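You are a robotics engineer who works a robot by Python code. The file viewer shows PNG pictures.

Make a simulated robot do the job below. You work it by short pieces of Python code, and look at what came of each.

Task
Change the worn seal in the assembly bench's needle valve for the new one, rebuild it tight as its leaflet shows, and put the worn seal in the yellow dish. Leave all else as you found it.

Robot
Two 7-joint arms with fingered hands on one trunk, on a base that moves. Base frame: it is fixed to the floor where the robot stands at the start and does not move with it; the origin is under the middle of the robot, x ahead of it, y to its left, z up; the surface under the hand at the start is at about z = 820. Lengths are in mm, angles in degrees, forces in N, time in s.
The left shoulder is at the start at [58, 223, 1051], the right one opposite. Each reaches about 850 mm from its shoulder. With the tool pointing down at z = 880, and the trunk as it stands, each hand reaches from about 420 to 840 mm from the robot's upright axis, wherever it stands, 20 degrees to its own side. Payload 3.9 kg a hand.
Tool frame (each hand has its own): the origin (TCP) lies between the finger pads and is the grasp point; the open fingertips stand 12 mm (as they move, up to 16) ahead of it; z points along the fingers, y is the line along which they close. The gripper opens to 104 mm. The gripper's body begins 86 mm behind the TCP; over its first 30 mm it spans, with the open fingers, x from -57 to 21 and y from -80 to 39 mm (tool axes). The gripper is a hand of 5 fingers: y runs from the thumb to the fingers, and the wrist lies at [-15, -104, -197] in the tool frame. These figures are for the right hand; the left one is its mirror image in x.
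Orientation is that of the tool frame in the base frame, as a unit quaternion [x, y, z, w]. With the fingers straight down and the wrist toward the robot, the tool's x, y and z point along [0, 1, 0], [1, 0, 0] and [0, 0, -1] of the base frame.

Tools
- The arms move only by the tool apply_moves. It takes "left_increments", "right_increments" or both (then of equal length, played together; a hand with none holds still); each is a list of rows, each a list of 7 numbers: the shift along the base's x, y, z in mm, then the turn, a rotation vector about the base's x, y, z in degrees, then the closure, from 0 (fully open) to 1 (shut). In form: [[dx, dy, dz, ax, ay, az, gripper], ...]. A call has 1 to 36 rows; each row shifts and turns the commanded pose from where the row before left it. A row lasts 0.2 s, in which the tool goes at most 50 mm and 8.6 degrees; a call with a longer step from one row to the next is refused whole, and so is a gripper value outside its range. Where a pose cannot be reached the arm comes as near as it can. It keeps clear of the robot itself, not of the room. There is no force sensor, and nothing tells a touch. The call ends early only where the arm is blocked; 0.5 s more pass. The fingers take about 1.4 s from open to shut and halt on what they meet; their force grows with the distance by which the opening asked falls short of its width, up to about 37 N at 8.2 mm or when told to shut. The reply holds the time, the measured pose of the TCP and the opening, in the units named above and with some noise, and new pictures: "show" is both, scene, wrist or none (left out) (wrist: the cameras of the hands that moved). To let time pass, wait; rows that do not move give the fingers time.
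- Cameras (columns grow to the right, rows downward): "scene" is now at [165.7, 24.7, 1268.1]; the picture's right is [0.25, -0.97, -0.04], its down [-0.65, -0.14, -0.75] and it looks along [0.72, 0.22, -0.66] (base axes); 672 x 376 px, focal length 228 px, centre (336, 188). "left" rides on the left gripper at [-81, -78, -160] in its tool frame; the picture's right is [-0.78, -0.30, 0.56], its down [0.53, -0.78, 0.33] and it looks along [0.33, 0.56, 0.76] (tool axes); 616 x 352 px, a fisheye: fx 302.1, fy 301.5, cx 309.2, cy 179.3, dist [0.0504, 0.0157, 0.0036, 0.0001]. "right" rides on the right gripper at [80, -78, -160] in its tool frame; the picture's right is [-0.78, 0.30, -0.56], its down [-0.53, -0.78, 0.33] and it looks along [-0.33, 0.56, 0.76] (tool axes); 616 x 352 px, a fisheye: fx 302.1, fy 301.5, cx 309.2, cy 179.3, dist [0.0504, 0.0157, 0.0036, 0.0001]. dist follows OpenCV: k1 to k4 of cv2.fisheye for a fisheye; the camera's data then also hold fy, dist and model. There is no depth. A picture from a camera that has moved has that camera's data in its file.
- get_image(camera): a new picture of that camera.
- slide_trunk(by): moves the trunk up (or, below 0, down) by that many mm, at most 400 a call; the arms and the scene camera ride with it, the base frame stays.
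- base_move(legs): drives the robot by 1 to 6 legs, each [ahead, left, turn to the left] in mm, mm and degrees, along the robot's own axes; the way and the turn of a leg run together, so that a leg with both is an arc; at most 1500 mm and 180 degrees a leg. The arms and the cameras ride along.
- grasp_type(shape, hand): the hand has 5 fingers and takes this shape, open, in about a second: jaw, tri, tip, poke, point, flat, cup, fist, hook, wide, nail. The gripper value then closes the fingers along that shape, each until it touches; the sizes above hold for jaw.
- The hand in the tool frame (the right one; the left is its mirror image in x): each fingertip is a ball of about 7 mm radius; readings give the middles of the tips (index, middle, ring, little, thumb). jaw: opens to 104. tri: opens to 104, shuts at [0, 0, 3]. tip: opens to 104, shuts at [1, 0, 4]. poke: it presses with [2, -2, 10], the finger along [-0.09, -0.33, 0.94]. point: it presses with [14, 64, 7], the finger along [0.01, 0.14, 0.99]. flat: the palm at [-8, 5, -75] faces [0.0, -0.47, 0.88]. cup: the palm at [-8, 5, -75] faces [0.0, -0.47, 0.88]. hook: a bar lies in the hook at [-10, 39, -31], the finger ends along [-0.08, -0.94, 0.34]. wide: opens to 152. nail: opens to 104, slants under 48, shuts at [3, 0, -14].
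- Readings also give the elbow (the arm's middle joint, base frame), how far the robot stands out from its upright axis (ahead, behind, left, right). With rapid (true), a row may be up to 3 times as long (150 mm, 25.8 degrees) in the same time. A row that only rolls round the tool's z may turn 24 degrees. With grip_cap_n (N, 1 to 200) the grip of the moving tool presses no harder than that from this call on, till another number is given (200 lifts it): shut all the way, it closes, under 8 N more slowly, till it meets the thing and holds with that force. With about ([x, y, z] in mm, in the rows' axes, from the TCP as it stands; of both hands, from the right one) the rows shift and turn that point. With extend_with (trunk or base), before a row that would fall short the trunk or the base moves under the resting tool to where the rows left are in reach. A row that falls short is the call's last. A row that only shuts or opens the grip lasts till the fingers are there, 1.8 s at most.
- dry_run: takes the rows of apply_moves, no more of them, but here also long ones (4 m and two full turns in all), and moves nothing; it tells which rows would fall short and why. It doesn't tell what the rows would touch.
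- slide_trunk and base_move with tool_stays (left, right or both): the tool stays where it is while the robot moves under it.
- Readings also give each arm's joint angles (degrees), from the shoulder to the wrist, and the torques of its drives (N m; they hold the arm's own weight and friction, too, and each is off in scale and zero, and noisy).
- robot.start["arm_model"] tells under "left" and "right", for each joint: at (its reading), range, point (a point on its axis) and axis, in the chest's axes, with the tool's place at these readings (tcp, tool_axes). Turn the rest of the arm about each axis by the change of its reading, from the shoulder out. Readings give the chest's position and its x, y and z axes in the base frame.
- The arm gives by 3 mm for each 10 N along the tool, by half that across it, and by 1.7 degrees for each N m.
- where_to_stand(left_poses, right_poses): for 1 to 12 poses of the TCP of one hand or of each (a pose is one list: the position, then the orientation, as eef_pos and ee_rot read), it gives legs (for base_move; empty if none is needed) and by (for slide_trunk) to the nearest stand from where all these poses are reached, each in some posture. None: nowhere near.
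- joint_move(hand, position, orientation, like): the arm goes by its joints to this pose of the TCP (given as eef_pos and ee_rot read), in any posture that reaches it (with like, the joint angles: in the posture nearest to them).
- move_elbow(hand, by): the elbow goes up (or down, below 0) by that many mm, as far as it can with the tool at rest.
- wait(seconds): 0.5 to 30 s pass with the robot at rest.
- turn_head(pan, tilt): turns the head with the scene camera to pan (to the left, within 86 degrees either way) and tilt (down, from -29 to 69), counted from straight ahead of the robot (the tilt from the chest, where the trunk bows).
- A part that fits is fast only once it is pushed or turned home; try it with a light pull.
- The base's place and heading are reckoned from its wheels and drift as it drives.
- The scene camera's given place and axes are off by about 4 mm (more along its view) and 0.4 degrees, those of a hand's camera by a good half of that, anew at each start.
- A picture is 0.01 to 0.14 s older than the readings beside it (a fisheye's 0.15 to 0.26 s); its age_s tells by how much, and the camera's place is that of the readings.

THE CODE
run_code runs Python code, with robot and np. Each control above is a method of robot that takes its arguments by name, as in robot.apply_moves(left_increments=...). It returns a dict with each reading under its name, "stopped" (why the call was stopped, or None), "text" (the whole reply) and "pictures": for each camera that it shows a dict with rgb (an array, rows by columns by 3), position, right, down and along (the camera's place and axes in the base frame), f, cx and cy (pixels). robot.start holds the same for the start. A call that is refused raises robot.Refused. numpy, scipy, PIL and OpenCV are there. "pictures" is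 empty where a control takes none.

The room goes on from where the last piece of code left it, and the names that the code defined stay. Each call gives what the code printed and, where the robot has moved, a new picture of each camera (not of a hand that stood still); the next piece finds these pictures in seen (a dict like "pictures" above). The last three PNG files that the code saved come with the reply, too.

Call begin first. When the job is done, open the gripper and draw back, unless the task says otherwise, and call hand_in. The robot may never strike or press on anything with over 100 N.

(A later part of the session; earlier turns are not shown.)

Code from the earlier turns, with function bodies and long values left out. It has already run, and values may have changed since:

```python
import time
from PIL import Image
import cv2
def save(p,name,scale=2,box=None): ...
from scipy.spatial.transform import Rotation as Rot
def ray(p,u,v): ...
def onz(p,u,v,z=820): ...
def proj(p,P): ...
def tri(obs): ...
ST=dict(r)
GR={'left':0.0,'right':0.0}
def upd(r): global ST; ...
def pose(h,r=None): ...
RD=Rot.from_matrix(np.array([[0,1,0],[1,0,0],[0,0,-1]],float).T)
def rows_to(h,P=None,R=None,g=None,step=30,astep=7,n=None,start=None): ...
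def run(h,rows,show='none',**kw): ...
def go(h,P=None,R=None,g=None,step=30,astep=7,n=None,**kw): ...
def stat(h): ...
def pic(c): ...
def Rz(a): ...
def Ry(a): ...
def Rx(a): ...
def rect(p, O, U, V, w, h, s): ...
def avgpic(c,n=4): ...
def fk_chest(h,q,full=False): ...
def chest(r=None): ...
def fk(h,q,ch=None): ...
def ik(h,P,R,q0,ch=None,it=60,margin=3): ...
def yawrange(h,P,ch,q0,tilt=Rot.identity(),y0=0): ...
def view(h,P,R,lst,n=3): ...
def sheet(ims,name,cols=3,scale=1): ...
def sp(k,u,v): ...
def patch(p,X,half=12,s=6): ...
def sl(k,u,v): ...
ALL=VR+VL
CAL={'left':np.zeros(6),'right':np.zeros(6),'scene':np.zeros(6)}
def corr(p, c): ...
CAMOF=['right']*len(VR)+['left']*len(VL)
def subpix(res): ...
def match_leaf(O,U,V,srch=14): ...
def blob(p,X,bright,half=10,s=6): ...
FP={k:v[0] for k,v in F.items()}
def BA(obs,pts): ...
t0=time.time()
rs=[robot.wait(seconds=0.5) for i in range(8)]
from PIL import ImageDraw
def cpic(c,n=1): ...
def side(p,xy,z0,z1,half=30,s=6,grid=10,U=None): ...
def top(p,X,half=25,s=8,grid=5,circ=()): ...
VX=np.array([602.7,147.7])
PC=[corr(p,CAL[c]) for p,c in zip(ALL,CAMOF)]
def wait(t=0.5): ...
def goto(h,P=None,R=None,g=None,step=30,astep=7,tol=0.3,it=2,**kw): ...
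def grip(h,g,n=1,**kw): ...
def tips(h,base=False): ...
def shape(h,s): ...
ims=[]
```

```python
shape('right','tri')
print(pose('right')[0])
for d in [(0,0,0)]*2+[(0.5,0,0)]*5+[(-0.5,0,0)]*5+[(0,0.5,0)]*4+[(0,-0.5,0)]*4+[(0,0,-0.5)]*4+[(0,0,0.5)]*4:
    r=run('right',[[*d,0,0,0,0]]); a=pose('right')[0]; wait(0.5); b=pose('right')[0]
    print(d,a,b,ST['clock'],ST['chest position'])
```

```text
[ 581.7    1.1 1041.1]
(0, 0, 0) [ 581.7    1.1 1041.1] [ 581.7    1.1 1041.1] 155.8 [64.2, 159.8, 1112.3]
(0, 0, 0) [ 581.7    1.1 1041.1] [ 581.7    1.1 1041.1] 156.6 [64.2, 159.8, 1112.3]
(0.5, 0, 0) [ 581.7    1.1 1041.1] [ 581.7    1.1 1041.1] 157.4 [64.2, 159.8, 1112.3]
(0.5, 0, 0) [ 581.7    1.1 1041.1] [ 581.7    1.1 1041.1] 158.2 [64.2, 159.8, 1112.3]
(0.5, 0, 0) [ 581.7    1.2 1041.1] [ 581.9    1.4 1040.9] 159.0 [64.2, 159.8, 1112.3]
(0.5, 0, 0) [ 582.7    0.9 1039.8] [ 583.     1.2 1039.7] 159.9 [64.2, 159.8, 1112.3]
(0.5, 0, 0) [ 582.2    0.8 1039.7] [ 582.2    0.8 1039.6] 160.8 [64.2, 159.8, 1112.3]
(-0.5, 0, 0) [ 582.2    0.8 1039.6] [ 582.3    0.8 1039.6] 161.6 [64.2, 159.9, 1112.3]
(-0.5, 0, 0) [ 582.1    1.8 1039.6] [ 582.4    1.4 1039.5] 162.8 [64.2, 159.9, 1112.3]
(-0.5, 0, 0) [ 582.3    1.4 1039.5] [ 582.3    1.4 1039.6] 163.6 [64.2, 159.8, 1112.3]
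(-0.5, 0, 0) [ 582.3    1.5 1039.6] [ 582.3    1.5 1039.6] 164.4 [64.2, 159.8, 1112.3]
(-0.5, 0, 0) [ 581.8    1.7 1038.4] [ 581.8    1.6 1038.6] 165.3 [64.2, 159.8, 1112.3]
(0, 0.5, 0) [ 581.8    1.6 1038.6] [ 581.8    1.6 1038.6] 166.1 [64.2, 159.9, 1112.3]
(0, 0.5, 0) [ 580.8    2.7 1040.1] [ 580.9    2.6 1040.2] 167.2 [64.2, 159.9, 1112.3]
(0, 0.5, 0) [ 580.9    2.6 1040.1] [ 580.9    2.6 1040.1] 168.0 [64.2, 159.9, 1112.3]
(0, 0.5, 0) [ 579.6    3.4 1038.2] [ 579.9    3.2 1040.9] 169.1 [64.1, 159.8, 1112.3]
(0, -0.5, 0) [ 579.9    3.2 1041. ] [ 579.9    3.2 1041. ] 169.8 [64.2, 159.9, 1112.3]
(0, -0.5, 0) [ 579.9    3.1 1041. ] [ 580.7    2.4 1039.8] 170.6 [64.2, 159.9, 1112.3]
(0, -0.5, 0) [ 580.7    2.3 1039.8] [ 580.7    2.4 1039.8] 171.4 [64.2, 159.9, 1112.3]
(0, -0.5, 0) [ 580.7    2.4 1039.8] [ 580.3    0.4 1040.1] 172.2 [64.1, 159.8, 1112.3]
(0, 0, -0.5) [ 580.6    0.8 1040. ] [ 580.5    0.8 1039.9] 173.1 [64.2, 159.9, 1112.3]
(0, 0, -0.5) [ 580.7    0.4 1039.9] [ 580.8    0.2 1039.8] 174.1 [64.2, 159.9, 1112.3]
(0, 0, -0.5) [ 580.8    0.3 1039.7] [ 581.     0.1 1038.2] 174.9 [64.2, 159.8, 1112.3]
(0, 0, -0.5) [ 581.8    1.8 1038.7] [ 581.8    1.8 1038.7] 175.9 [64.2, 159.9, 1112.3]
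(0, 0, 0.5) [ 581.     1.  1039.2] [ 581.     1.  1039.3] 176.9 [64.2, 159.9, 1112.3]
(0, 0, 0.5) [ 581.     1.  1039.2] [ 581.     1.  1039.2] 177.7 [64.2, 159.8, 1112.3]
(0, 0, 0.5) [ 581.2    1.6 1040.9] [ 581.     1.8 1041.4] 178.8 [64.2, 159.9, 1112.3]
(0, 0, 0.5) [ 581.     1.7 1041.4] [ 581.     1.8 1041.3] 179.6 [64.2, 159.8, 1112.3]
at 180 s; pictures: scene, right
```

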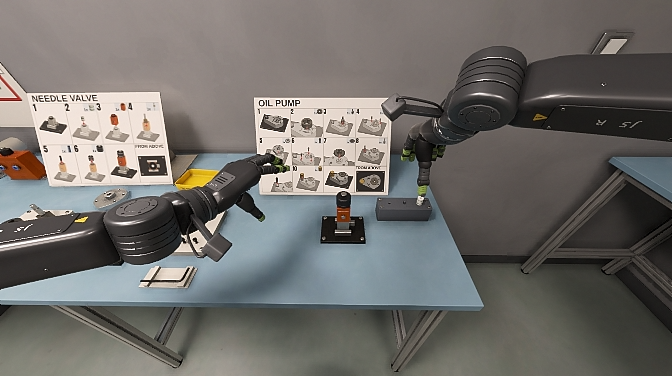

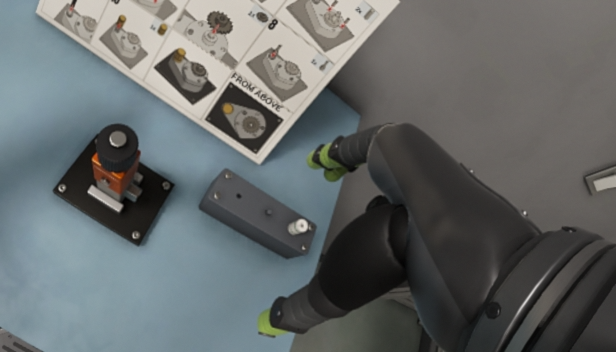

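```python
CMD={h:pose(h) for h in ('left','right')}
CMD['right']=(np.array([581,1.2,1040.]),RD)
def run(h,rows,show='none',**kw):
    for i in range(0,len(rows),36):
        part=rows[i:i+36]
        r=upd(robot.apply_moves(**{h+'_increments':part},**kw))
        GR[h]=part[-1][6]
        P,R=CMD[h]
        for w in part: P=P+np.array(w[:3]); R=Rot.from_rotvec(w[3:6],degrees=True)*R
        CMD[h]=(P,R)
        if r['stopped']:
            print('STOPPED',r['stopped']); CMD[h]=pose(h); break
    return r
def go(h,P=None,R=None,g=None,step=30,astep=7,n=None,**kw):
    return run(h,rows_to(h,P,R,g,step,astep,n,start=CMD[h]),**kw)
def rel(h,d=(0,0,0),rv=(0,0,0),g=None,step=30,astep=7,n=None,**kw):
    P,R=CMD[h]; return go(h,P+np.array(d),Rot.from_rotvec(rv,degrees=True)*R,g,step,astep,n,**kw)
def err(h):
    p,R=pose(h); return p-CMD[h][0],(R*CMD[h][1].inv()).as_rotvec(degrees=True)
def stat(h):
    p,R=pose(h); e=err(h)
    print(h,p,'rv',(R*RD.inv()).as_rotvec(degrees=True).round(1),'err',e[0].round(1),e[1].round(1),'w',ST[h+'_grip_width'],'q',np.round(ST[h+'_joint angles']).astype(int).tolist(),'tq',ST[h+'_joint torques'])
def reach(h,P,R,**kw):
    t=robot.dry_run(**{h+'_increments':rows_to(h,P,R,start=CMD[h],step=40,astep=8)[:36]})['text']
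    return 'every row is in reach' in t,t
CAMP={'left':np.array([-81,-78,-160.]),'right':np.array([80,-78,-160.])}
CAMM={'left':np.array([[-0.78,-0.30,0.56],[0.53,-0.78,0.33],[0.33,0.56,0.76]]).T,'right':np.array([[-0.78,0.30,-0.56],[-0.53,-0.78,0.33],[-0.33,0.56,0.76]]).T}
def obspose(h,T,az,el,dist,roll,off=36,offv=0):
    # camera sits at azimuth az (from T, deg; 180 = robot side, 90 = left), elevation el
    a,e=np.radians([az,el]); u=np.array([np.cos(a)*np.cos(e),np.sin(a)*np.cos(e),np.sin(e)]); C=np.array(T)+u*dist
    o=np.radians(off)*(1 if h=='left' else -1); ov=np.radians(offv)
    dt=CAMM[h]@np.array([np.sin(o)*np.cos(ov),np.sin(ov),np.cos(o)*np.cos(ov)]); dt/=np.linalg.norm(dt)
    R=Rot.align_vectors([-u,[0,0,1]],[dt,[0,1,0]],weights=[1e4,1])[0]
    R=Rot.from_rotvec(-u*roll,degrees=True)*R
    return C-R.apply(CAMP[h]),R
def handpts(h,P,R,shape='fist'):
    b={'fist':([-58,-52,-129],[28,41,-12]),'jaw':([-58,-68,-129],[24,74,11])}[shape]
    g=np.array(np.meshgrid(*[np.linspace(b[0][i],b[1][i],5) for i in range(3)])).reshape(3,-1).T
    sph=np.vstack([np.eye(3),-np.eye(3)])
    g=np.vstack([g,np.array([-15,-104,-197])+sph*50,np.array([80,-78,-160])+sph*30,np.array([-15,-65,-160])+sph*45])
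    if h=='left': g=g*[-1,1,1]
    return P+R.apply(g)
def clear(h,P,R,shape='fist'):
    g=handpts(h,P,R,shape)
    return dict(table=round(g[:,2].min()-820),leaf=round((-(g-[742,0,822])@np.array([0.86,0,-0.51])).min()),axis=round(np.hypot(*(g[:,:2]-VX).T).min()))
VX=np.array([603.2,147.7])
for az in (90,110,135,160):
  for roll in (-30,0,30,60):
    P,R=obspose('left',np.r_[VX,935],az,15,180,roll,off=40)
    q,ok=ik('left',P,R,ST['left_joint angles'],it=200)
    el=fk('left',q)[2][3]
    print(az,roll,P.round(),clear('left',P,R),ok,q.round(),el.round())
```

```text
90 -30 [728. 183. 923.] {'table': 50, 'leaf': 12, 'axis': 95} True [ 75.  22. -78.  47.  -6.  46.  96.] [ 388.  494. 1006.]
90 0 [722. 167. 986.] {'table': 122, 'leaf': 38, 'axis': 86} True [ 73.  17. -58.  43. -22.  60.  77.] [394. 467. 998.]
90 30 [ 684.  153. 1038.] {'table': 140, 'leaf': 100, 'axis': 32} True [ 71.  15. -45.  49. -33.  71.  60.] [393. 462. 991.]
90 60 [ 624.  146. 1064.] {'table': 135, 'leaf': 151, 'axis': 3} True [ 70.  19. -44.  62. -36.  77.  40.] [385. 482. 986.]
110 -30 [709. 224. 923.] {'table': 50, 'leaf': 36, 'axis': 95} True [ 59.  36. -60.  80. -30.  13. 112.] [322. 565. 955.]
110 0 [709. 206. 986.] {'table': 122, 'leaf': 67, 'axis': 86} True [ 57.  29. -45.  77. -42.  28.  91.] [332. 534. 936.]
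110 30 [ 678.  180. 1038.] {'table': 140, 'leaf': 121, 'axis': 32} True [ 57.  25. -37.  80. -49.  42.  72.] [340. 515. 933.]
110 60 [ 624.  153. 1064.] {'table': 135, 'leaf': 188, 'axis': 3} True [ 56.  24. -34.  88. -56.  52.  55.] [341. 509. 930.]
135 -30 [666. 262. 923.] {'table': 50, 'leaf': 90, 'axis': 95} True [ 71.  48. -88. 107. -36. -38. 129.] [ 306.  616. 1012.]
135 0 [674. 245. 986.] {'table': 122, 'leaf': 122, 'axis': 86} True [ 75.  48. -86. 106. -50. -29. 116.] [ 313.  617. 1029.]
135 30 [ 657.  209. 1038.] {'table': 140, 'leaf': 165, 'axis': 32} True [ 80.  47. -85. 107. -62. -19. 103.] [ 323.  612. 1047.]
135 60 [ 620.  161. 1064.] {'table': 135, 'leaf': 207, 'axis': 3} True [ 87.  45. -88. 111. -68. -10.  85.] [ 337.  604. 1072.]
160 -30 [612. 278. 923.] {'table': 50, 'leaf': 161, 'axis': 95} True [ 73.  41. -97. 121. -28. -84. 120.] [ 333.  587. 1007.]
160 0 [626. 266. 986.] {'table': 122, 'leaf': 190, 'axis': 86} True [  84.   43. -102.  122.  -31.  -75.   98.] [ 341.  596. 1056.]
160 30 [ 626.  226. 1038.] {'table': 140, 'leaf': 209, 'axis': 32} True [  97.   40. -108.  123.  -29.  -66.   76.] [ 356.  585. 1110.]
160 60 [ 612.  167. 1064.] {'table': 135, 'leaf': 227, 'axis': 3} True [ 109.   33. -115.  122.  -23.  -58.   55.] [ 372.  552. 1169.]
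at 180 s; pictures: none, as the robot has not moved
```

```python
def pathclear(h,P,R,shape='fist',n=12):
    P0,R0=CMD[h]; rv=(R*R0.inv()).as_rotvec(); out={}
    for t in np.linspace(0,1,n):
        c=clear(h,P0+(P-P0)*t,Rot.from_rotvec(rv*t)*R0,shape)
        for k in c: out[k]=min(out.get(k,1e9),c[k])
    return out
shape('left','fist')
def observe(T,az=120,el=15,dist=180,roll=-20,off=40,force=False):
    P,R=obspose('left',T,az,el,dist,roll,off=off)
    c=pathclear('left',P,R); ok,t=reach('left',P,R)
    print('obs',P.round(),c,ok)
    if not ok: print(t)
    if ok and (force or (c['table']>25 and c['leaf']>20 and c['axis']>50)):
        go('left',P,R,step=25,astep=6); wait(0.6); return True
    print('NOT MOVED'); return False
observe(np.r_[VX,930]); stat('left')
p=cpic('left'); Image.fromarray(side(p,VX,820,985,40,5)).save('a.png')
```

```text
obs [698. 237. 939.] {'table': 71, 'leaf': 67, 'axis': 96} True
left [696.7 233.6 942.7] rv [-30.5 -50.  -32.5] err [-1.5 -3.7  3.8] [ 0.1 -0.1 -0.3] w 96.1 q [58, 40, -60, 92, -42, -2, 116] tq [12.47, 2.75, 4.79, 3.04, 0.13, -0.25, -0.01]
at 187 s; pictures: scene, left, a.png
```

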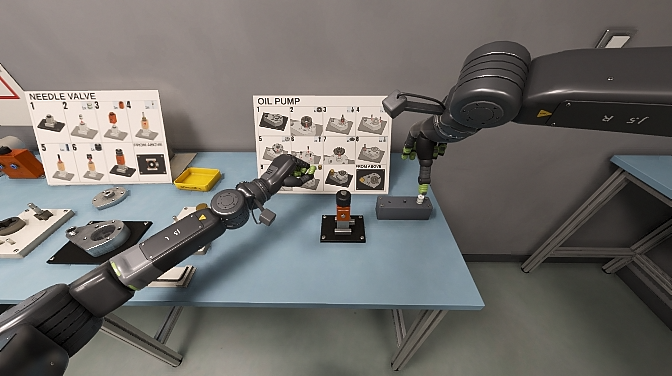

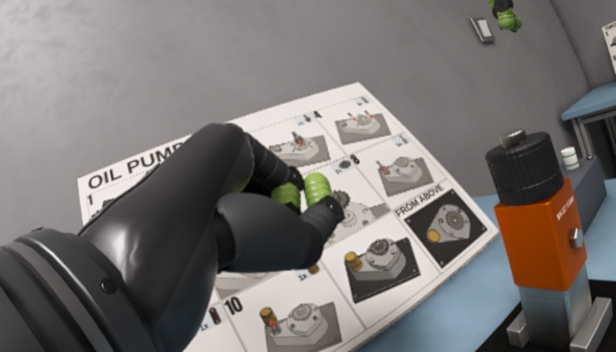

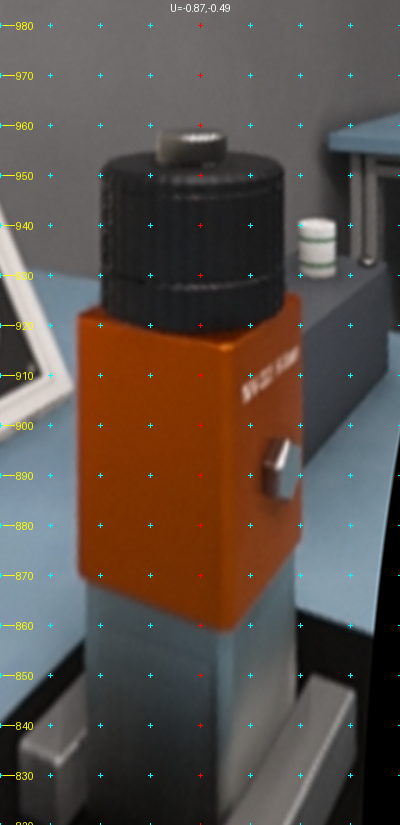

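```python
grip('right',0.35)
for P,R in [(np.r_[VX,1010],Rz(-45)*RD)]:
    print(reach('right',P,R)); go('right',P,R)
wait(); stat('right')
go('right',np.r_[VX,975],step=12); wait(0.6); stat('right')
def look(xy,z0,z1,half=40,s=5,name='a.png',scene=False):
    global pL,pR
    pL=cpic('left'); pR=cpic('right')
    sheet([side(pL,xy,z0,z1,half,s),side(pR,xy,z0,z1,half,s)],name,cols=2)
look(VX,890,1010,50,6); print(tips('right',True))
```

```text
(True, 'every row is in reach\nright fingertips at the last pose, as now bent (base frame): [[638.0, 126.0, 1006.0], [626.0, 112.0, 1006.0], [581.0, 136.0, 1066.0], [572.0, 127.0, 1072.0], [574.0, 177.0, 1007.0]]')
right [ 604.2  149.7 1009.9] rv [ -0.1   0.2 -44.8] err [ 1.   2.  -0.1] [0.  0.3 0.2] w 69.4 q [129, 3, -117, 81, -86, 90, -64] tq [19.32, 4.35, 4.11, -3.25, -0.59, 0.31, 0.15]
right [604.8 149.  974.2] rv [ -0.1   0.2 -44.8] err [ 1.6  1.3 -0.8] [0.  0.3 0.2] w 69.4 q [126, 2, -118, 84, -88, 88, -60] tq [19.16, 3.83, 4.1, -2.86, -0.57, 0.28, 0.14]
[[ 639.43  126.98  969.54]
 [ 627.66  114.14  970.99]
 [ 582.82  137.25 1030.9 ]
 [ 573.74  129.37 1036.83]
 [ 576.13  178.04  971.44]]
at 195 s; pictures: scene, right, a.png
```

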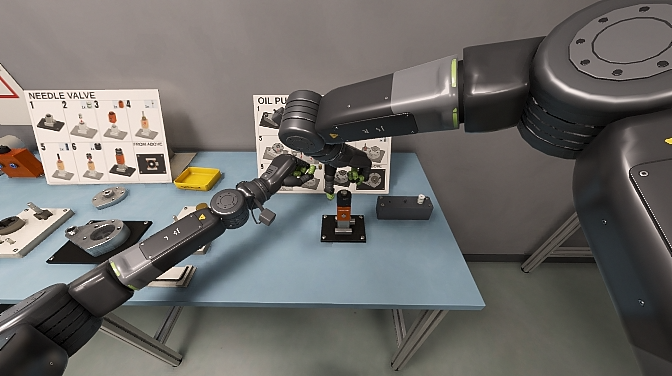

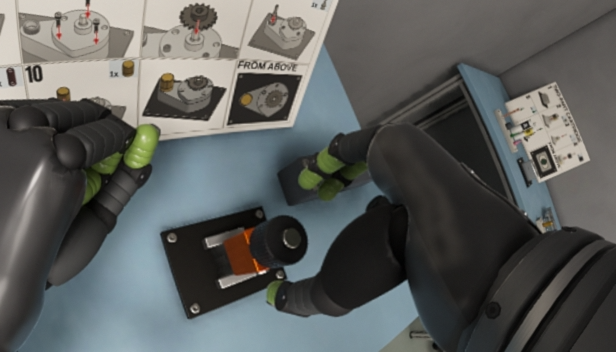

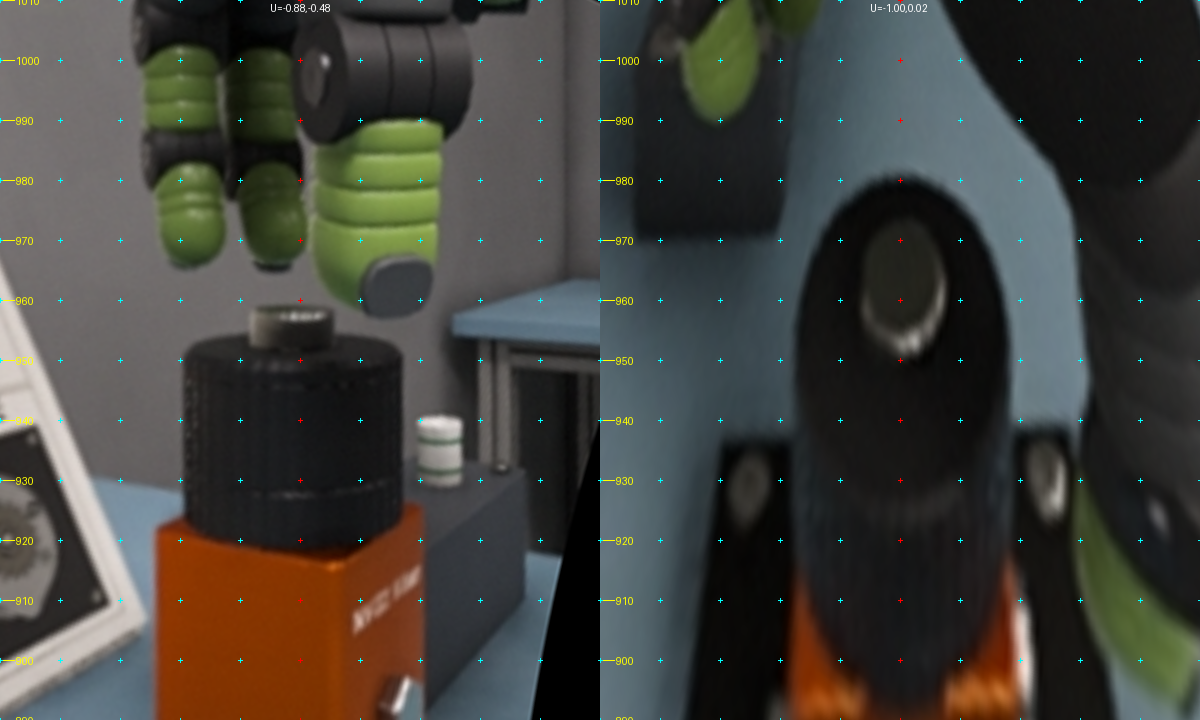

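```python
CMD['right']=(CMD['right'][0]+[1.0,1.0,0],CMD['right'][1])
go('right',np.r_[VX,942],step=10); wait(); stat('right')
grip('right',0.58); grip('right',1.0); wait(); stat('right'); print(tips('right').tolist())
look(VX,860,980,40,5,'a.png')
for i in range(4):
    r=rel('right',rv=(0,0,5),n=2); stat('right')
    if r['stopped']: break
wait(); print(tips('right').tolist())
look(VX,860,980,40,5,'b.png')
```

```text
right [602.1 147.5 941.2] rv [ -0.1   0.2 -44.8] err [-1.1 -0.2 -0.8] [0.  0.3 0.2] w 69.4 q [121, 3, -118, 85, -93, 88, -57] tq [19.53, 2.92, 4.41, -2.6, -0.5, 0.32, 0.09]
right [600.4 146.  942.1] rv [ -0.4   0.2 -45. ] err [-2.8 -1.7  0.1] [-0.3  0.4  0. ] w 22.8 q [121, 3, -118, 85, -93, 88, -57] tq [19.89, 3.58, 4.58, -3.65, -1.18, -0.17, 0.27]
[[9.3, 21.1, 3.8], [-10.0, 19.1, 2.9], [-25.6, -5.9, -64.8], [-37.7, -5.8, -69.2], [1.4, -19.6, 3.0]]
right [600.6 145.9 940.8] rv [ -0.6   0.1 -40.7] err [-2.6 -1.8 -1.2] [-0.5  0.3 -0.7] w 23.0 q [121, 4, -118, 87, -95, 86, -60] tq [20.04, 2.08, 4.95, -3.41, -1.21, -0.45, 0.28]
right [600.9 145.6 940.8] rv [ -0.2   0.  -35.6] err [-2.3 -2.1 -1.2] [-0.2  0.  -0.6] w 22.7 q [122, 6, -118, 90, -97, 83, -62] tq [18.9, 3.49, 4.14, -3.19, -1.42, -0.65, 0.15]
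right [602.  145.3 940.7] rv [ -0.4   0.2 -30.5] err [-1.2 -2.4 -1.3] [-0.3  0.3 -0.5] w 22.6 q [122, 7, -118, 91, -98, 81, -66] tq [19.17, 2.63, 5.29, -3.3, -1.1, -0.58, 0.16]
right [601.1 146.2 941. ] rv [ -0.2   0.  -25.3] err [-2.1 -1.5 -1. ] [-0.2  0.  -0.3] w 22.6 q [122, 9, -118, 93, -101, 78, -69] tq [19.9, 2.16, 5.03, -3.17, -1.0, -0.04, 0.23]
[[9.1, 20.3, 4.0], [-10.1, 20.6, 3.7], [-25.3, -4.9, -66.0], [-37.3, -5.8, -71.3], [-4.7, -19.8, 1.5]]
at 203 s; pictures: scene, right, a.png, b.png
```

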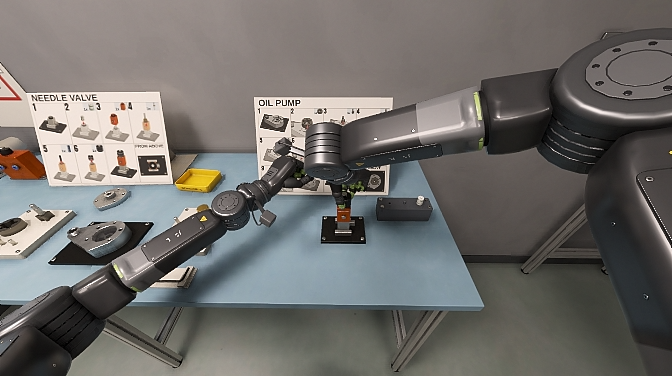

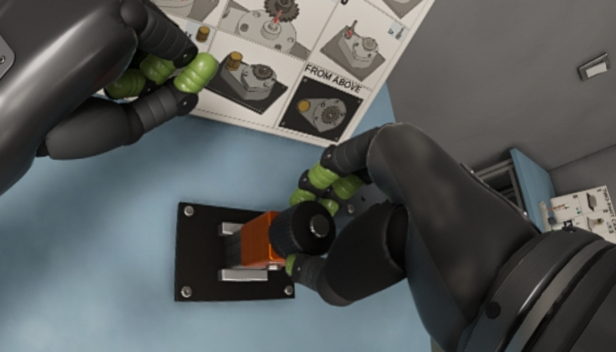

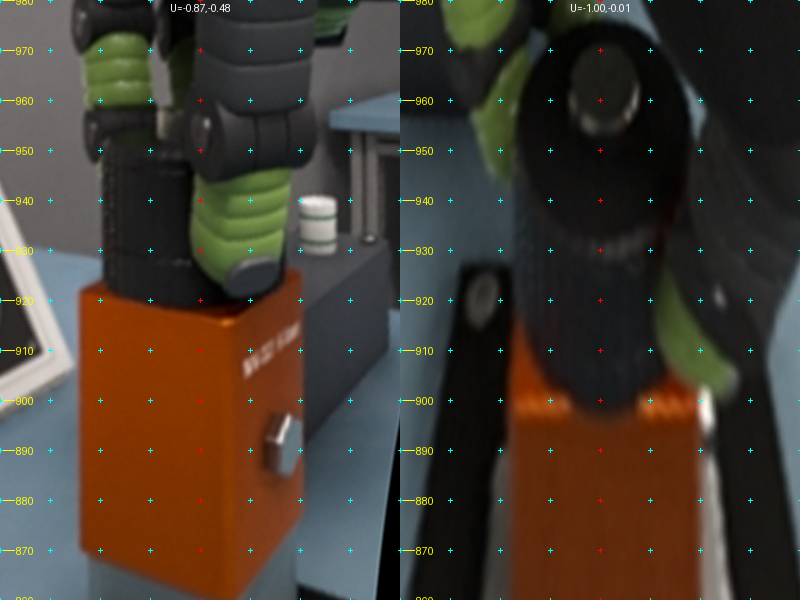

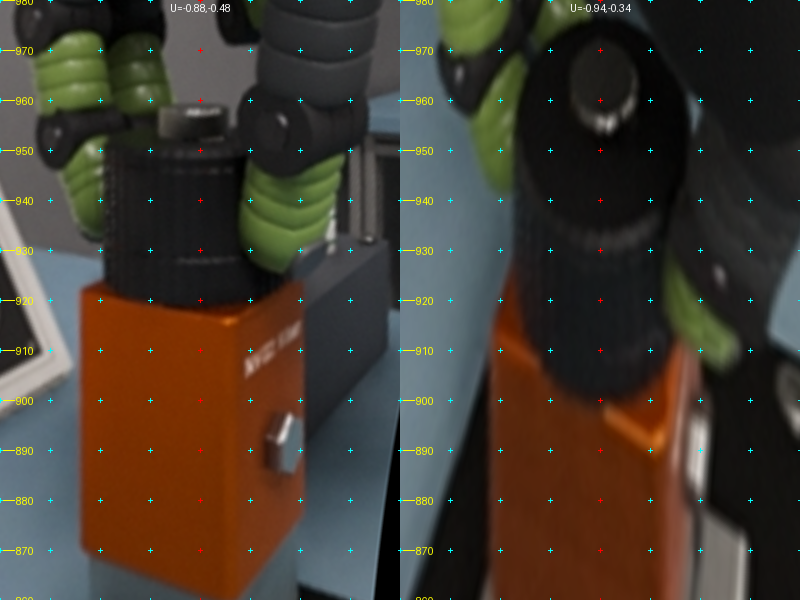

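```python
for i in range(6):
    r=rel('right',d=(0,0,0.1),rv=(0,0,65/6),n=3); stat('right')
    if r['stopped']: break
wait(); print(tips('right').tolist())
look(VX,860,980,40,6,'b.png')
```

```text
right [602.3 146.8 941.7] rv [ -0.4  -0.1 -14.2] err [-0.9 -0.9 -0.4] [-0.4 -0.  -0.1] w 22.1 q [122, 12, -117, 97, -104, 72, -78] tq [20.12, 3.55, 5.97, -3.31, -1.08, 0.24, 0.11]
right [602.3 146.4 941.6] rv [-0.2  0.  -3.5] err [-0.9 -1.3 -0.6] [-0.2  0.  -0.2] w 22.0 q [122, 16, -117, 100, -107, 66, -87] tq [18.74, 3.14, 4.94, -2.5, -0.64, 0.08, 0.02]
right [602.6 146.7 941.6] rv [-0.2  0.2  7.9] err [-0.6 -1.  -0.7] [-0.3  0.2  0.4] w 22.8 q [121, 20, -116, 101, -107, 59, -98] tq [19.34, 2.4, 4.98, -3.03, -0.99, 0.23, 0.03]
right [604.2 145.2 941.1] rv [-0.2 -0.1 18.1] err [ 1.  -2.5 -1.3] [-0.2 -0.1 -0.2] w 22.8 q [120, 23, -116, 101, -107, 53, -110] tq [18.83, 0.48, 5.79, -2.01, -0.32, -0.44, 0.21]
right [604.7 144.3 942.3] rv [-0.2 -0.2 28.8] err [ 1.5 -3.4 -0.2] [-0.2 -0.3 -0.3] w 22.0 q [119, 26, -115, 100, -103, 48, -124] tq [17.86, -0.87, 7.62, -0.78, 0.13, -0.92, 0.28]
right [604.3 145.1 942.9] rv [ 0.  -0.3 39.6] err [ 1.1 -2.6  0.3] [ 0.1 -0.3 -0.4] w 22.0 q [119, 27, -115, 98, -94, 42, -142] tq [18.06, -1.64, 7.6, -0.4, 0.48, -0.96, 0.29]
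[[6.4, 20.5, 4.1], [-8.6, 19.5, 3.8], [-25.3, -4.9, -66.0], [-37.3, -5.8, -71.3], [-0.9, -20.5, 2.7]]
at 210 s; pictures: scene, right, b.png
```

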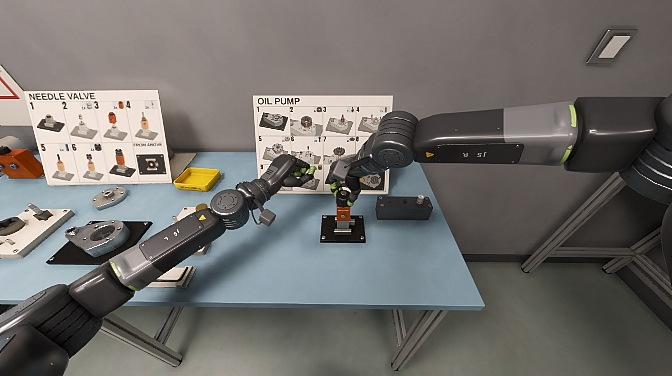

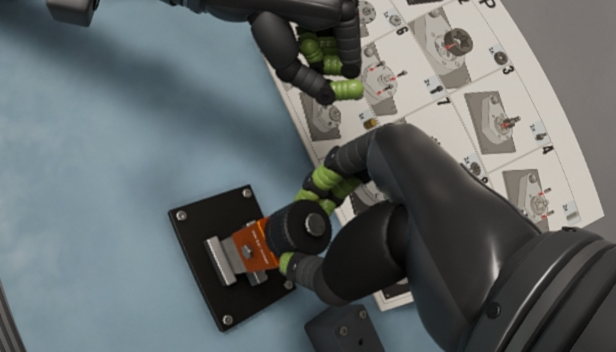

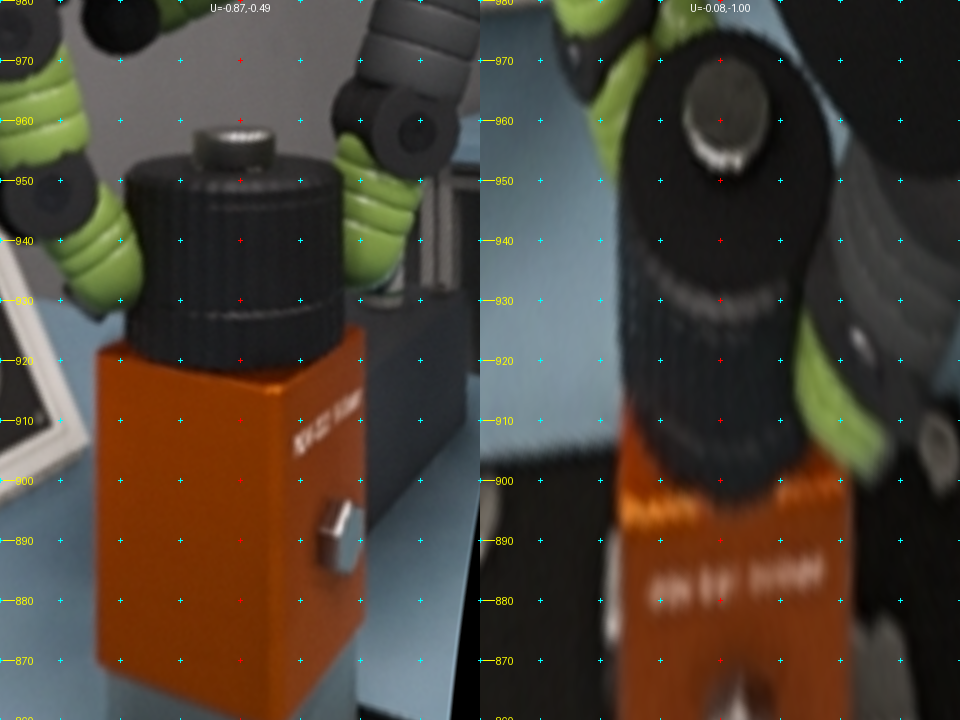

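```python
def gray(I): return cv2.cvtColor(np.ascontiguousarray(I),cv2.COLOR_RGB2GRAY).astype(np.float32)
def sideraw(p,xy,z0,z1,half,s,U):
    return rect(p,np.r_[xy[:2],z1]-np.array(U)*half,U,[0,0,-1],2*half,z1-z0,s)
def Uof(p,xy):
    d=np.array(xy[:2])-np.array(p['position'][:2]); d/=np.linalg.norm(d); return np.array([d[1],-d[0],0])
def shift(pa,pb,xy,u0,u1,z0,z1,sr=8,s=6):
    U=Uof(pa,xy); c=np.r_[xy[:2],0]+U*(u0+u1)/2; h=(u1-u0)/2
    T=sideraw(pa,c,z0,z1,h,s,U); I=sideraw(pb,c,z0-sr,z1+sr,h+sr,s,U)
    r=subpix(cv2.matchTemplate(I,T,cv2.TM_CCOEFF_NORMED))
    return None if r is None else np.array([r[1]/s-sr,sr-r[2]/s,r[0]])
REFL=pL
def caprise():
    p=cpic('left')
    a=shift(REFL,p,VX,-9,7,952,961); b=shift(REFL,p,VX,5,24,880,912)
    print('knob',a,'body',b); return p
def stroke(y0,y1,dz=0.0,gopen=0.48,cap=200,z=None):
    P=CMD['right'][0].copy()
    grip('right',gopen)
    if z: P[2]=z
    go('right',P,Rz(y0)*RD,astep=8)
    grip('right',1.0,grip_cap_n=cap); wait()
    r=go('right',P+[0,0,dz],Rz(y1)*RD,astep=5); wait(); stat('right'); return r
grip('right',0.48); wait(); p=caprise()
stroke(-50,40,0.5,cap=25); p=caprise()
Image.fromarray(side(p,VX,860,980,40,6)).save('a.png')
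```

```text
knob [-0.54  1.15  0.98] body [-0.67  0.91  1.  ]
right [603.3 146.8 941.5] rv [-0.1 -0.1 40. ] err [ 0.1 -0.9 -1.6] [-0.  -0.1  0. ] w 25.2 q [117, 27, -114, 98, -95, 43, -143] tq [17.65, -0.56, 5.7, -1.18, -0.06, -0.59, 0.12]
knob [-0.68  1.39  0.99] body [-0.6  0.8  1. ]
at 223 s; pictures: scene, right, a.png
```

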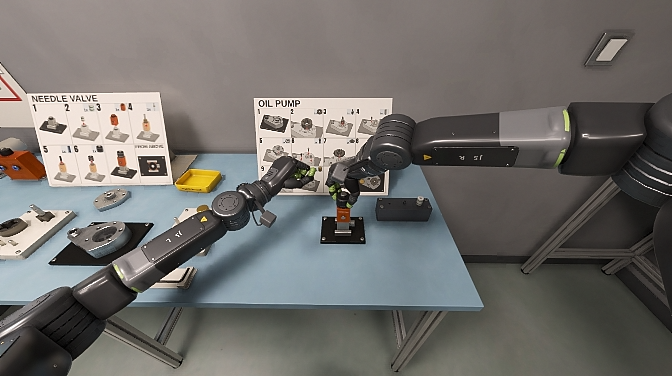

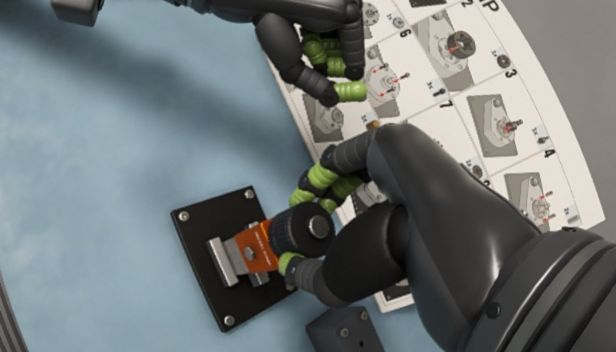

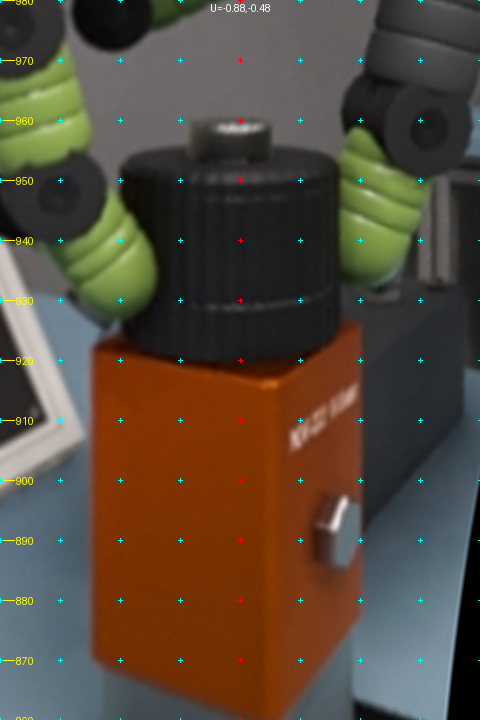

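```python
def caprise(pr=True):
    p=cpic('left')
    a=shift(REFL,p,VX,-9,7,952,961); b=shift(REFL,p,VX,5,24,880,912)
    d=None if a is None or b is None else a[1]-b[1]
    print('rise',d,'knob',a,'body',b); return d,p
TURN=175
for k in range(3):
    d0,p=caprise()
    rel('right',(0,0,3),n=2); wait(); stat('right'); d1,p=caprise()
    if d1 is None or d1-d0>1.2: print('FREE?'); break
    rel('right',(0,0,-3),n=2); wait()
    stroke(-50,40,0.5,cap=25); TURN+=90
print(TURN)
d,p=caprise()
Image.fromarray(side(p,VX,860,980,40,6)).save('a.png')
```

```text
rise 0.5845561027526855 knob [-0.68  1.39  0.99] body [-0.6  0.8  1. ]
right [603.8 145.9 941.6] rv [-0.2 -0.1 40. ] err [ 0.6 -1.8 -4.5] [-0.2 -0.2  0. ] w 25.2 q [118, 27, -114, 98, -95, 43, -142] tq [21.74, 0.58, 8.35, -2.25, -0.28, -1.04, 0.26]
rise 0.6019372940063477 knob [-0.62  1.67  0.99] body [-0.68  1.07  1.  ]
right [603.6 147.4 941.8] rv [-0.2 -0.3 40. ] err [ 0.4 -0.3 -1.8] [-0.  -0.4  0. ] w 23.6 q [119, 27, -114, 98, -94, 43, -143] tq [18.11, -0.27, 6.11, -1.15, 0.36, -0.54, 0.19]
rise 0.9293551445007324 knob [-0.72  1.84  0.99] body [-0.7   0.91  1.  ]
right [603.6 147.3 942.2] rv [-0.1  0.1 40.4] err [ 0.4 -0.4 -4.4] [-0.1  0.   0.4] w 23.2 q [119, 27, -114, 98, -93, 43, -144] tq [21.94, 0.33, 8.69, -1.15, 0.22, -0.95, 0.39]
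rise 1.045750617980957 knob [-0.65  1.95  0.99] body [-0.65  0.9   1.  ]
right [603.5 145.5 941.3] rv [-0.2 -0.1 40.5] err [ 0.3 -2.2 -2.8] [-0.2 -0.2  0.5] w 23.4 q [118, 27, -114, 98, -94, 42, -143] tq [19.15, 0.49, 6.18, -1.09, 0.17, -0.22, 0.11]
rise 1.3227500915527344 knob [-0.76  2.28  0.99] body [-0.63  0.96  1.  ]
right [603.5 145.5 941.5] rv [-0.2  0.1 40.5] err [ 0.3 -2.2 -5.6] [-0.3 -0.   0.5] w 23.4 q [118, 27, -114, 98, -94, 43, -143] tq [21.55, 0.18, 8.12, -1.01, 0.09, -0.58, 0.17]
rise 1.3225269317626953 knob [-0.68  2.46  0.99] body [-0.55  1.14  1.  ]
right [603.1 146.2 941.4] rv [-0.2 -0.2 40.1] err [-0.1 -1.5 -3.2] [-0.1 -0.3  0.1] w 24.6 q [117, 28, -112, 98, -95, 44, -143] tq [18.0, -0.64, 7.13, -0.6, 0.31, -0.68, 0.19]
445
rise 1.780834674835205 knob [-0.78  2.67  0.99] body [-0.67  0.89  1.  ]
at 266 s; pictures: scene, a.png
```

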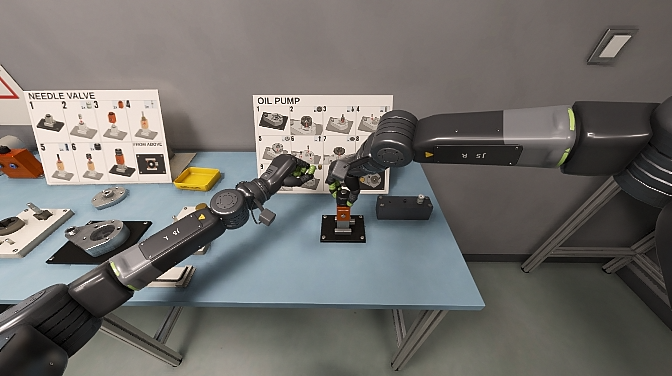

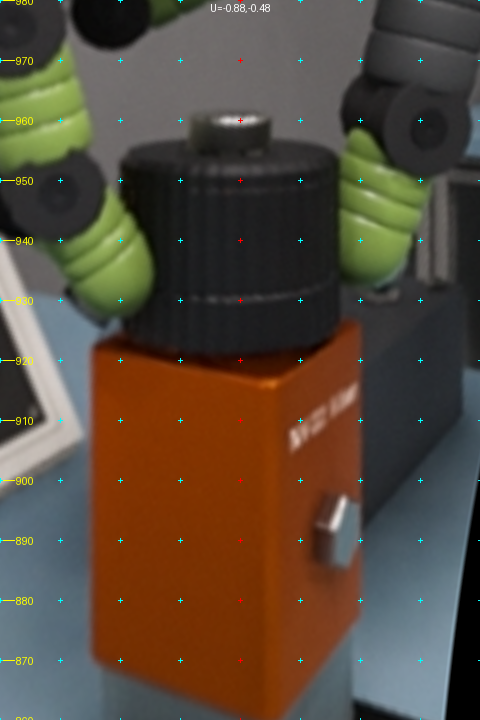

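```python
for k in range(5):
    d0,p=caprise()
    rel('right',(0,0,3),n=2); wait(); stat('right'); d1,p=caprise()
    if d1 is None or d1-d0>1.0 or abs(err('right')[0][2])<2: print('FREE?'); break
    rel('right',(0,0,-3),n=2); wait()
    stroke(-50,40,0.4,cap=25); TURN+=90
print(TURN)
Image.fromarray(side(p,VX,860,980,40,6)).save('a.png')
```

```text
rise 1.7809605598449707 knob [-0.78  2.68  0.99] body [-0.67  0.9   1.  ]
right [603.2 146.1 941.7] rv [-0.2  0.1 40.2] err [ 0.  -1.6 -5.9] [-0.3 -0.   0.2] w 24.4 q [117, 28, -112, 98, -95, 44, -143] tq [22.08, -0.16, 8.23, -2.06, -0.29, -0.93, 0.23]
rise 1.7659974098205566 knob [-0.83  2.72  0.99] body [-0.64  0.96  1.  ]
right [604.1 146.5 941.3] rv [-0.2  0.  40.2] err [ 0.9 -1.2 -3.7] [-0.2 -0.1  0.2] w 22.3 q [117, 28, -112, 98, -94, 44, -144] tq [17.33, 1.15, 4.94, -1.85, -0.17, -0.21, 0.1]
rise 2.175938606262207 knob [-0.58  3.11  0.99] body [-0.6   0.93  0.99]
right [604.1 145.9 942.7] rv [-0.2  0.2 40.2] err [ 0.9 -1.8 -5.3] [-0.2  0.1  0.2] w 22.1 q [117, 28, -112, 98, -94, 44, -144] tq [22.06, 2.56, 7.45, -3.0, -0.71, -0.53, 0.08]
rise 2.157886028289795 knob [-0.66  3.12  0.99] body [-0.62  0.97  0.99]
right [603.5 146.  942.5] rv [ 0.1 -0.2 40.6] err [ 0.3 -1.7 -2.9] [ 0.2 -0.2  0.6] w 25.2 q [116, 28, -112, 98, -95, 44, -144] tq [17.42, 0.25, 5.1, -1.51, -0.15, -0.16, 0.05]
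rise 2.532658576965332 knob [-0.73  3.42  0.98] body [-0.71  0.89  1.  ]
right [603.4 145.9 942.8] rv [ 0.1 -0.1 40.6] err [ 0.2 -1.8 -5.6] [ 0.1 -0.   0.6] w 24.9 q [116, 28, -112, 98, -95, 44, -144] tq [19.7, 0.36, 7.05, -1.14, 0.17, -0.51, 0.25]
rise 2.585343837738037 knob [-0.5   3.59  0.98] body [-0.6   1.    0.99]
right [603.  147.4 940.9] rv [-0.1  0.1 40.3] err [-0.2 -0.3 -4.9] [-0.1  0.   0.3] w 22.9 q [117, 28, -112, 98, -94, 44, -143] tq [19.29, 1.57, 5.16, -1.9, -0.3, -0.19, 0.14]
rise 2.912013530731201 knob [-0.55  3.82  0.99] body [-0.64  0.91  0.99]
right [602.9 147.3 941.3] rv [-0.1  0.1 40.2] err [-0.3 -0.4 -7.5] [-0.1  0.   0.2] w 22.9 q [119, 28, -114, 98, -93, 43, -143] tq [21.65, 1.81, 7.16, -2.67, -0.46, -0.51, 0.09]
rise 2.866809368133545 knob [-0.74  3.79  0.99] body [-0.68  0.93  1.  ]
right [602.3 146.6 942.1] rv [ 0.  -0.3 40.5] err [-0.9 -1.1 -4.1] [ 0.1 -0.3  0.5] w 24.5 q [116, 28, -112, 98, -95, 43, -143] tq [17.25, -0.49, 5.74, -1.58, 0.05, -0.56, 0.2]
rise 3.2850260734558105 knob [-0.7   4.19  0.99] body [-0.64  0.9   1.  ]
right [602.1 146.6 942.5] rv [-0.1 -0.2 40.2] err [-1.1 -1.1 -6.7] [ 0.  -0.3  0.2] w 24.4 q [116, 28, -112, 98, -95, 44, -143] tq [21.94, 1.35, 8.35, -0.95, 0.01, -0.86, 0.29]
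rise 3.304172992706299 knob [-0.72  4.36  0.99] body [-0.69  1.06  1.  ]
right [604.4 145.9 942.6] rv [ 0.   0.  40.6] err [ 1.2 -1.8 -4. ] [0.  0.  0.6] w 24.5 q [118, 28, -113, 98, -93, 43, -144] tq [17.35, 1.12, 4.43, -1.81, -0.22, -0.11, -0.01]
895
at 338 s; pictures: scene, a.png
```

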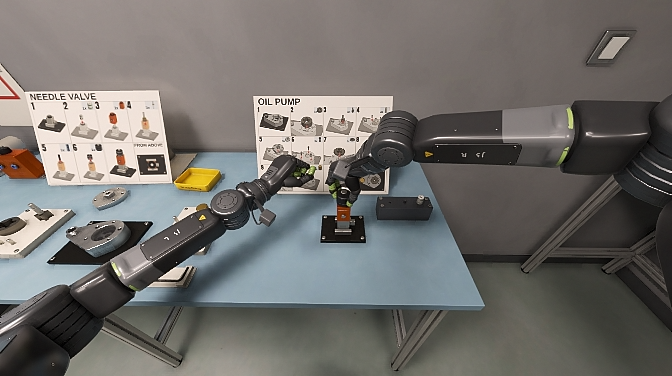

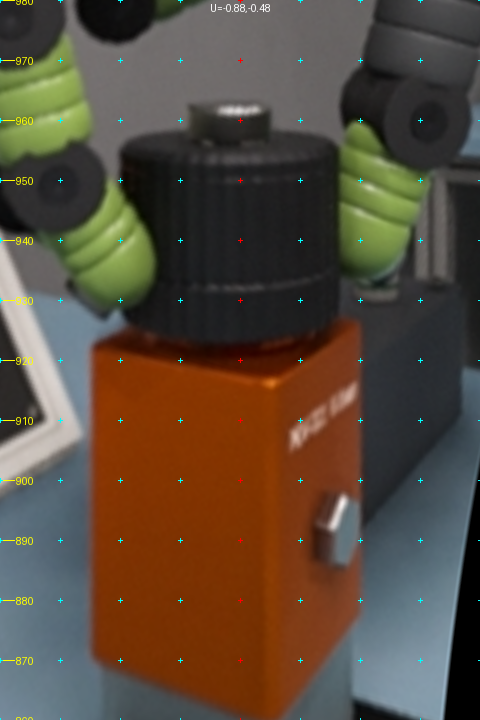

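```python
def sync(h,xy=True):
    p,R=pose(h); P,Q=CMD[h]
    CMD[h]=(p if xy else np.r_[P[:2],p[2]],Q)
sync('right',False)
for k in range(5):
    d0,p=caprise()
    z0=pose('right')[0][2]
    rel('right',(0,0,3),n=2); wait(); stat('right'); d1,p=caprise()
    if d1 is None or d1-d0>1.0: print('FREE?'); break
    rel('right',(0,0,-3),n=2); wait()
    grip('right',0.48); wait(); stat('right'); sync('right',False)
    stroke(-50,40,0.4,cap=25,z=942+d0); TURN+=90
print(TURN)
Image.fromarray(side(p,VX,860,980,40,6)).save('a.png')
```

```text
rise 3.750877857208252 knob [-0.73  4.64  0.99] body [-0.64  0.89  1.  ]
right [604.2 145.9 942.9] rv [-0.2  0.  40.7] err [ 1.  -1.8 -2.7] [-0.2 -0.1  0.7] w 23.7 q [118, 28, -113, 98, -94, 43, -144] tq [20.48, 0.63, 6.32, -1.16, 0.09, -0.4, 0.12]
rise 3.7426280975341797 knob [-0.64  4.62  0.99] body [-0.63  0.88  1.  ]
right [602.9 146.9 941.7] rv [ 0.   0.  40.7] err [-0.3 -0.8 -0.9] [0.  0.  0.7] w 54.3 q [118, 28, -113, 98, -94, 43, -144] tq [19.24, 0.74, 6.2, -1.71, -0.24, -0.48, 0.1]
right [602.3 147.8 944.3] rv [ 0.  -0.3 40.5] err [-0.9  0.1 -1.9] [ 0.1 -0.3  0.5] w 24.1 q [118, 28, -113, 98, -94, 43, -144] tq [18.23, -0.13, 6.45, -0.07, 0.34, -0.56, 0.28]
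rise 4.167032718658447 knob [-0.61  5.02  0.99] body [-0.61  0.85  0.99]
right [602.1 147.5 944.7] rv [-0.2 -0.2 40.6] err [-1.1 -0.2 -4.5] [-0.1 -0.2  0.6] w 23.5 q [118, 28, -113, 98, -94, 43, -144] tq [21.25, 0.13, 8.0, -0.81, 0.26, -0.66, 0.23]
rise 4.075364112854004 knob [-0.58  5.04  0.99] body [-0.53  0.97  1.  ]
right [602.1 147.9 945.8] rv [ 0.  -0.2 40.5] err [-1.1  0.2 -0.4] [ 0.1 -0.2  0.5] w 54.2 q [120, 27, -114, 98, -93, 43, -143] tq [19.22, 0.73, 6.29, -2.05, -0.19, -0.53, 0.12]
right [603.7 147.8 946.3] rv [ 0.2  0.1 40.8] err [ 0.5  0.1 -0.3] [0.2 0.2 0.8] w 25.9 q [119, 28, -114, 98, -91, 43, -145] tq [18.61, 1.4, 5.74, -3.07, -0.57, -0.46, -0.04]
rise 4.52522087097168 knob [-1.01  5.49  0.99] body [-0.65  0.96  1.  ]
right [603.3 146.5 948.5] rv [ 0.3  0.2 40.6] err [ 0.1 -1.2 -1.1] [0.2 0.3 0.6] w 25.9 q [119, 28, -114, 98, -91, 43, -145] tq [19.22, 0.17, 6.3, -2.06, -0.19, -0.54, 0.12]
rise 6.84146785736084 knob [-0.52  7.86  0.98] body [-0.67  1.02  1.  ]
FREE?
1075
at 371 s; pictures: scene, right, a.png
```

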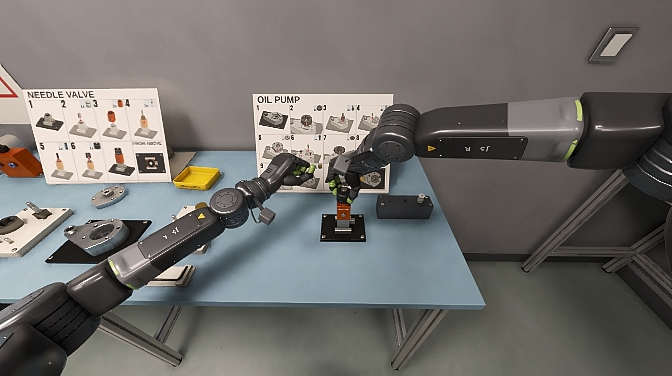

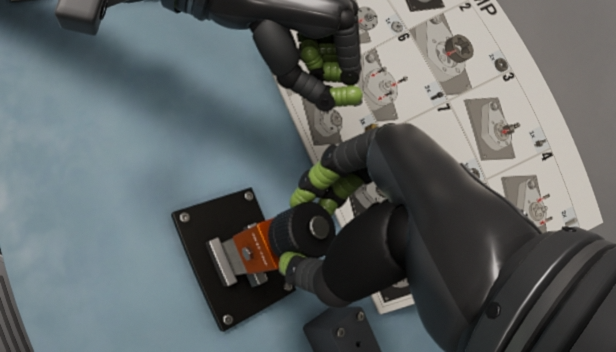

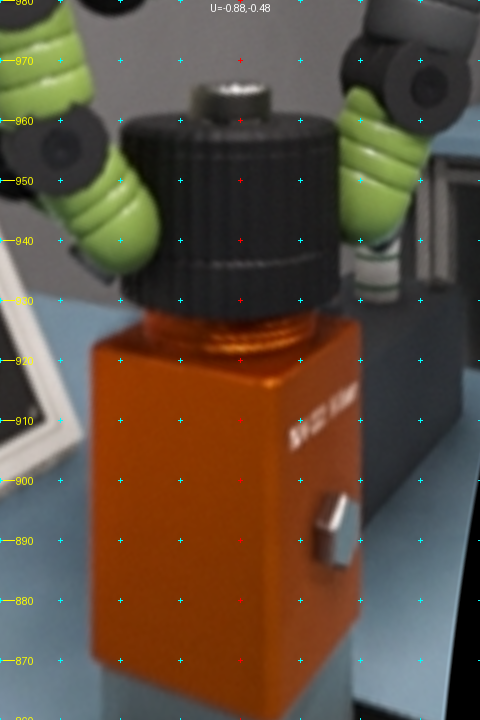

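```python
ims=[]
for dz in (8,10,12):
    rel('right',(0,0,dz),step=3); wait(); stat('right')
    p=cpic('left'); ims.append(side(p,VX,900,1010,35,6))
sheet(ims,'a.png',cols=3)
```

```text
right [601.1 147.  956.1] rv [ 0.3  0.2 40.6] err [-2.1 -0.7 -1.5] [0.2 0.3 0.6] w 25.3 q [120, 28, -113, 98, -90, 44, -145] tq [19.37, 0.48, 6.32, -1.86, -0.19, -0.51, 0.15]
right [602.  146.6 967.5] rv [ 0.3  0.2 40.6] err [-1.2 -1.1 -0.1] [0.2 0.3 0.6] w 24.8 q [121, 28, -112, 97, -89, 45, -146] tq [18.78, 0.08, 6.79, -2.21, -0.26, -0.55, 0.13]
right [601.8 147.1 978.9] rv [ 0.3  0.2 40.6] err [-1.4 -0.6 -0.7] [0.2 0.3 0.6] w 24.9 q [122, 28, -112, 97, -87, 46, -147] tq [19.21, 1.14, 6.12, -2.57, -0.23, -0.57, 0.1]
at 376 s; pictures: scene, right, a.png
```

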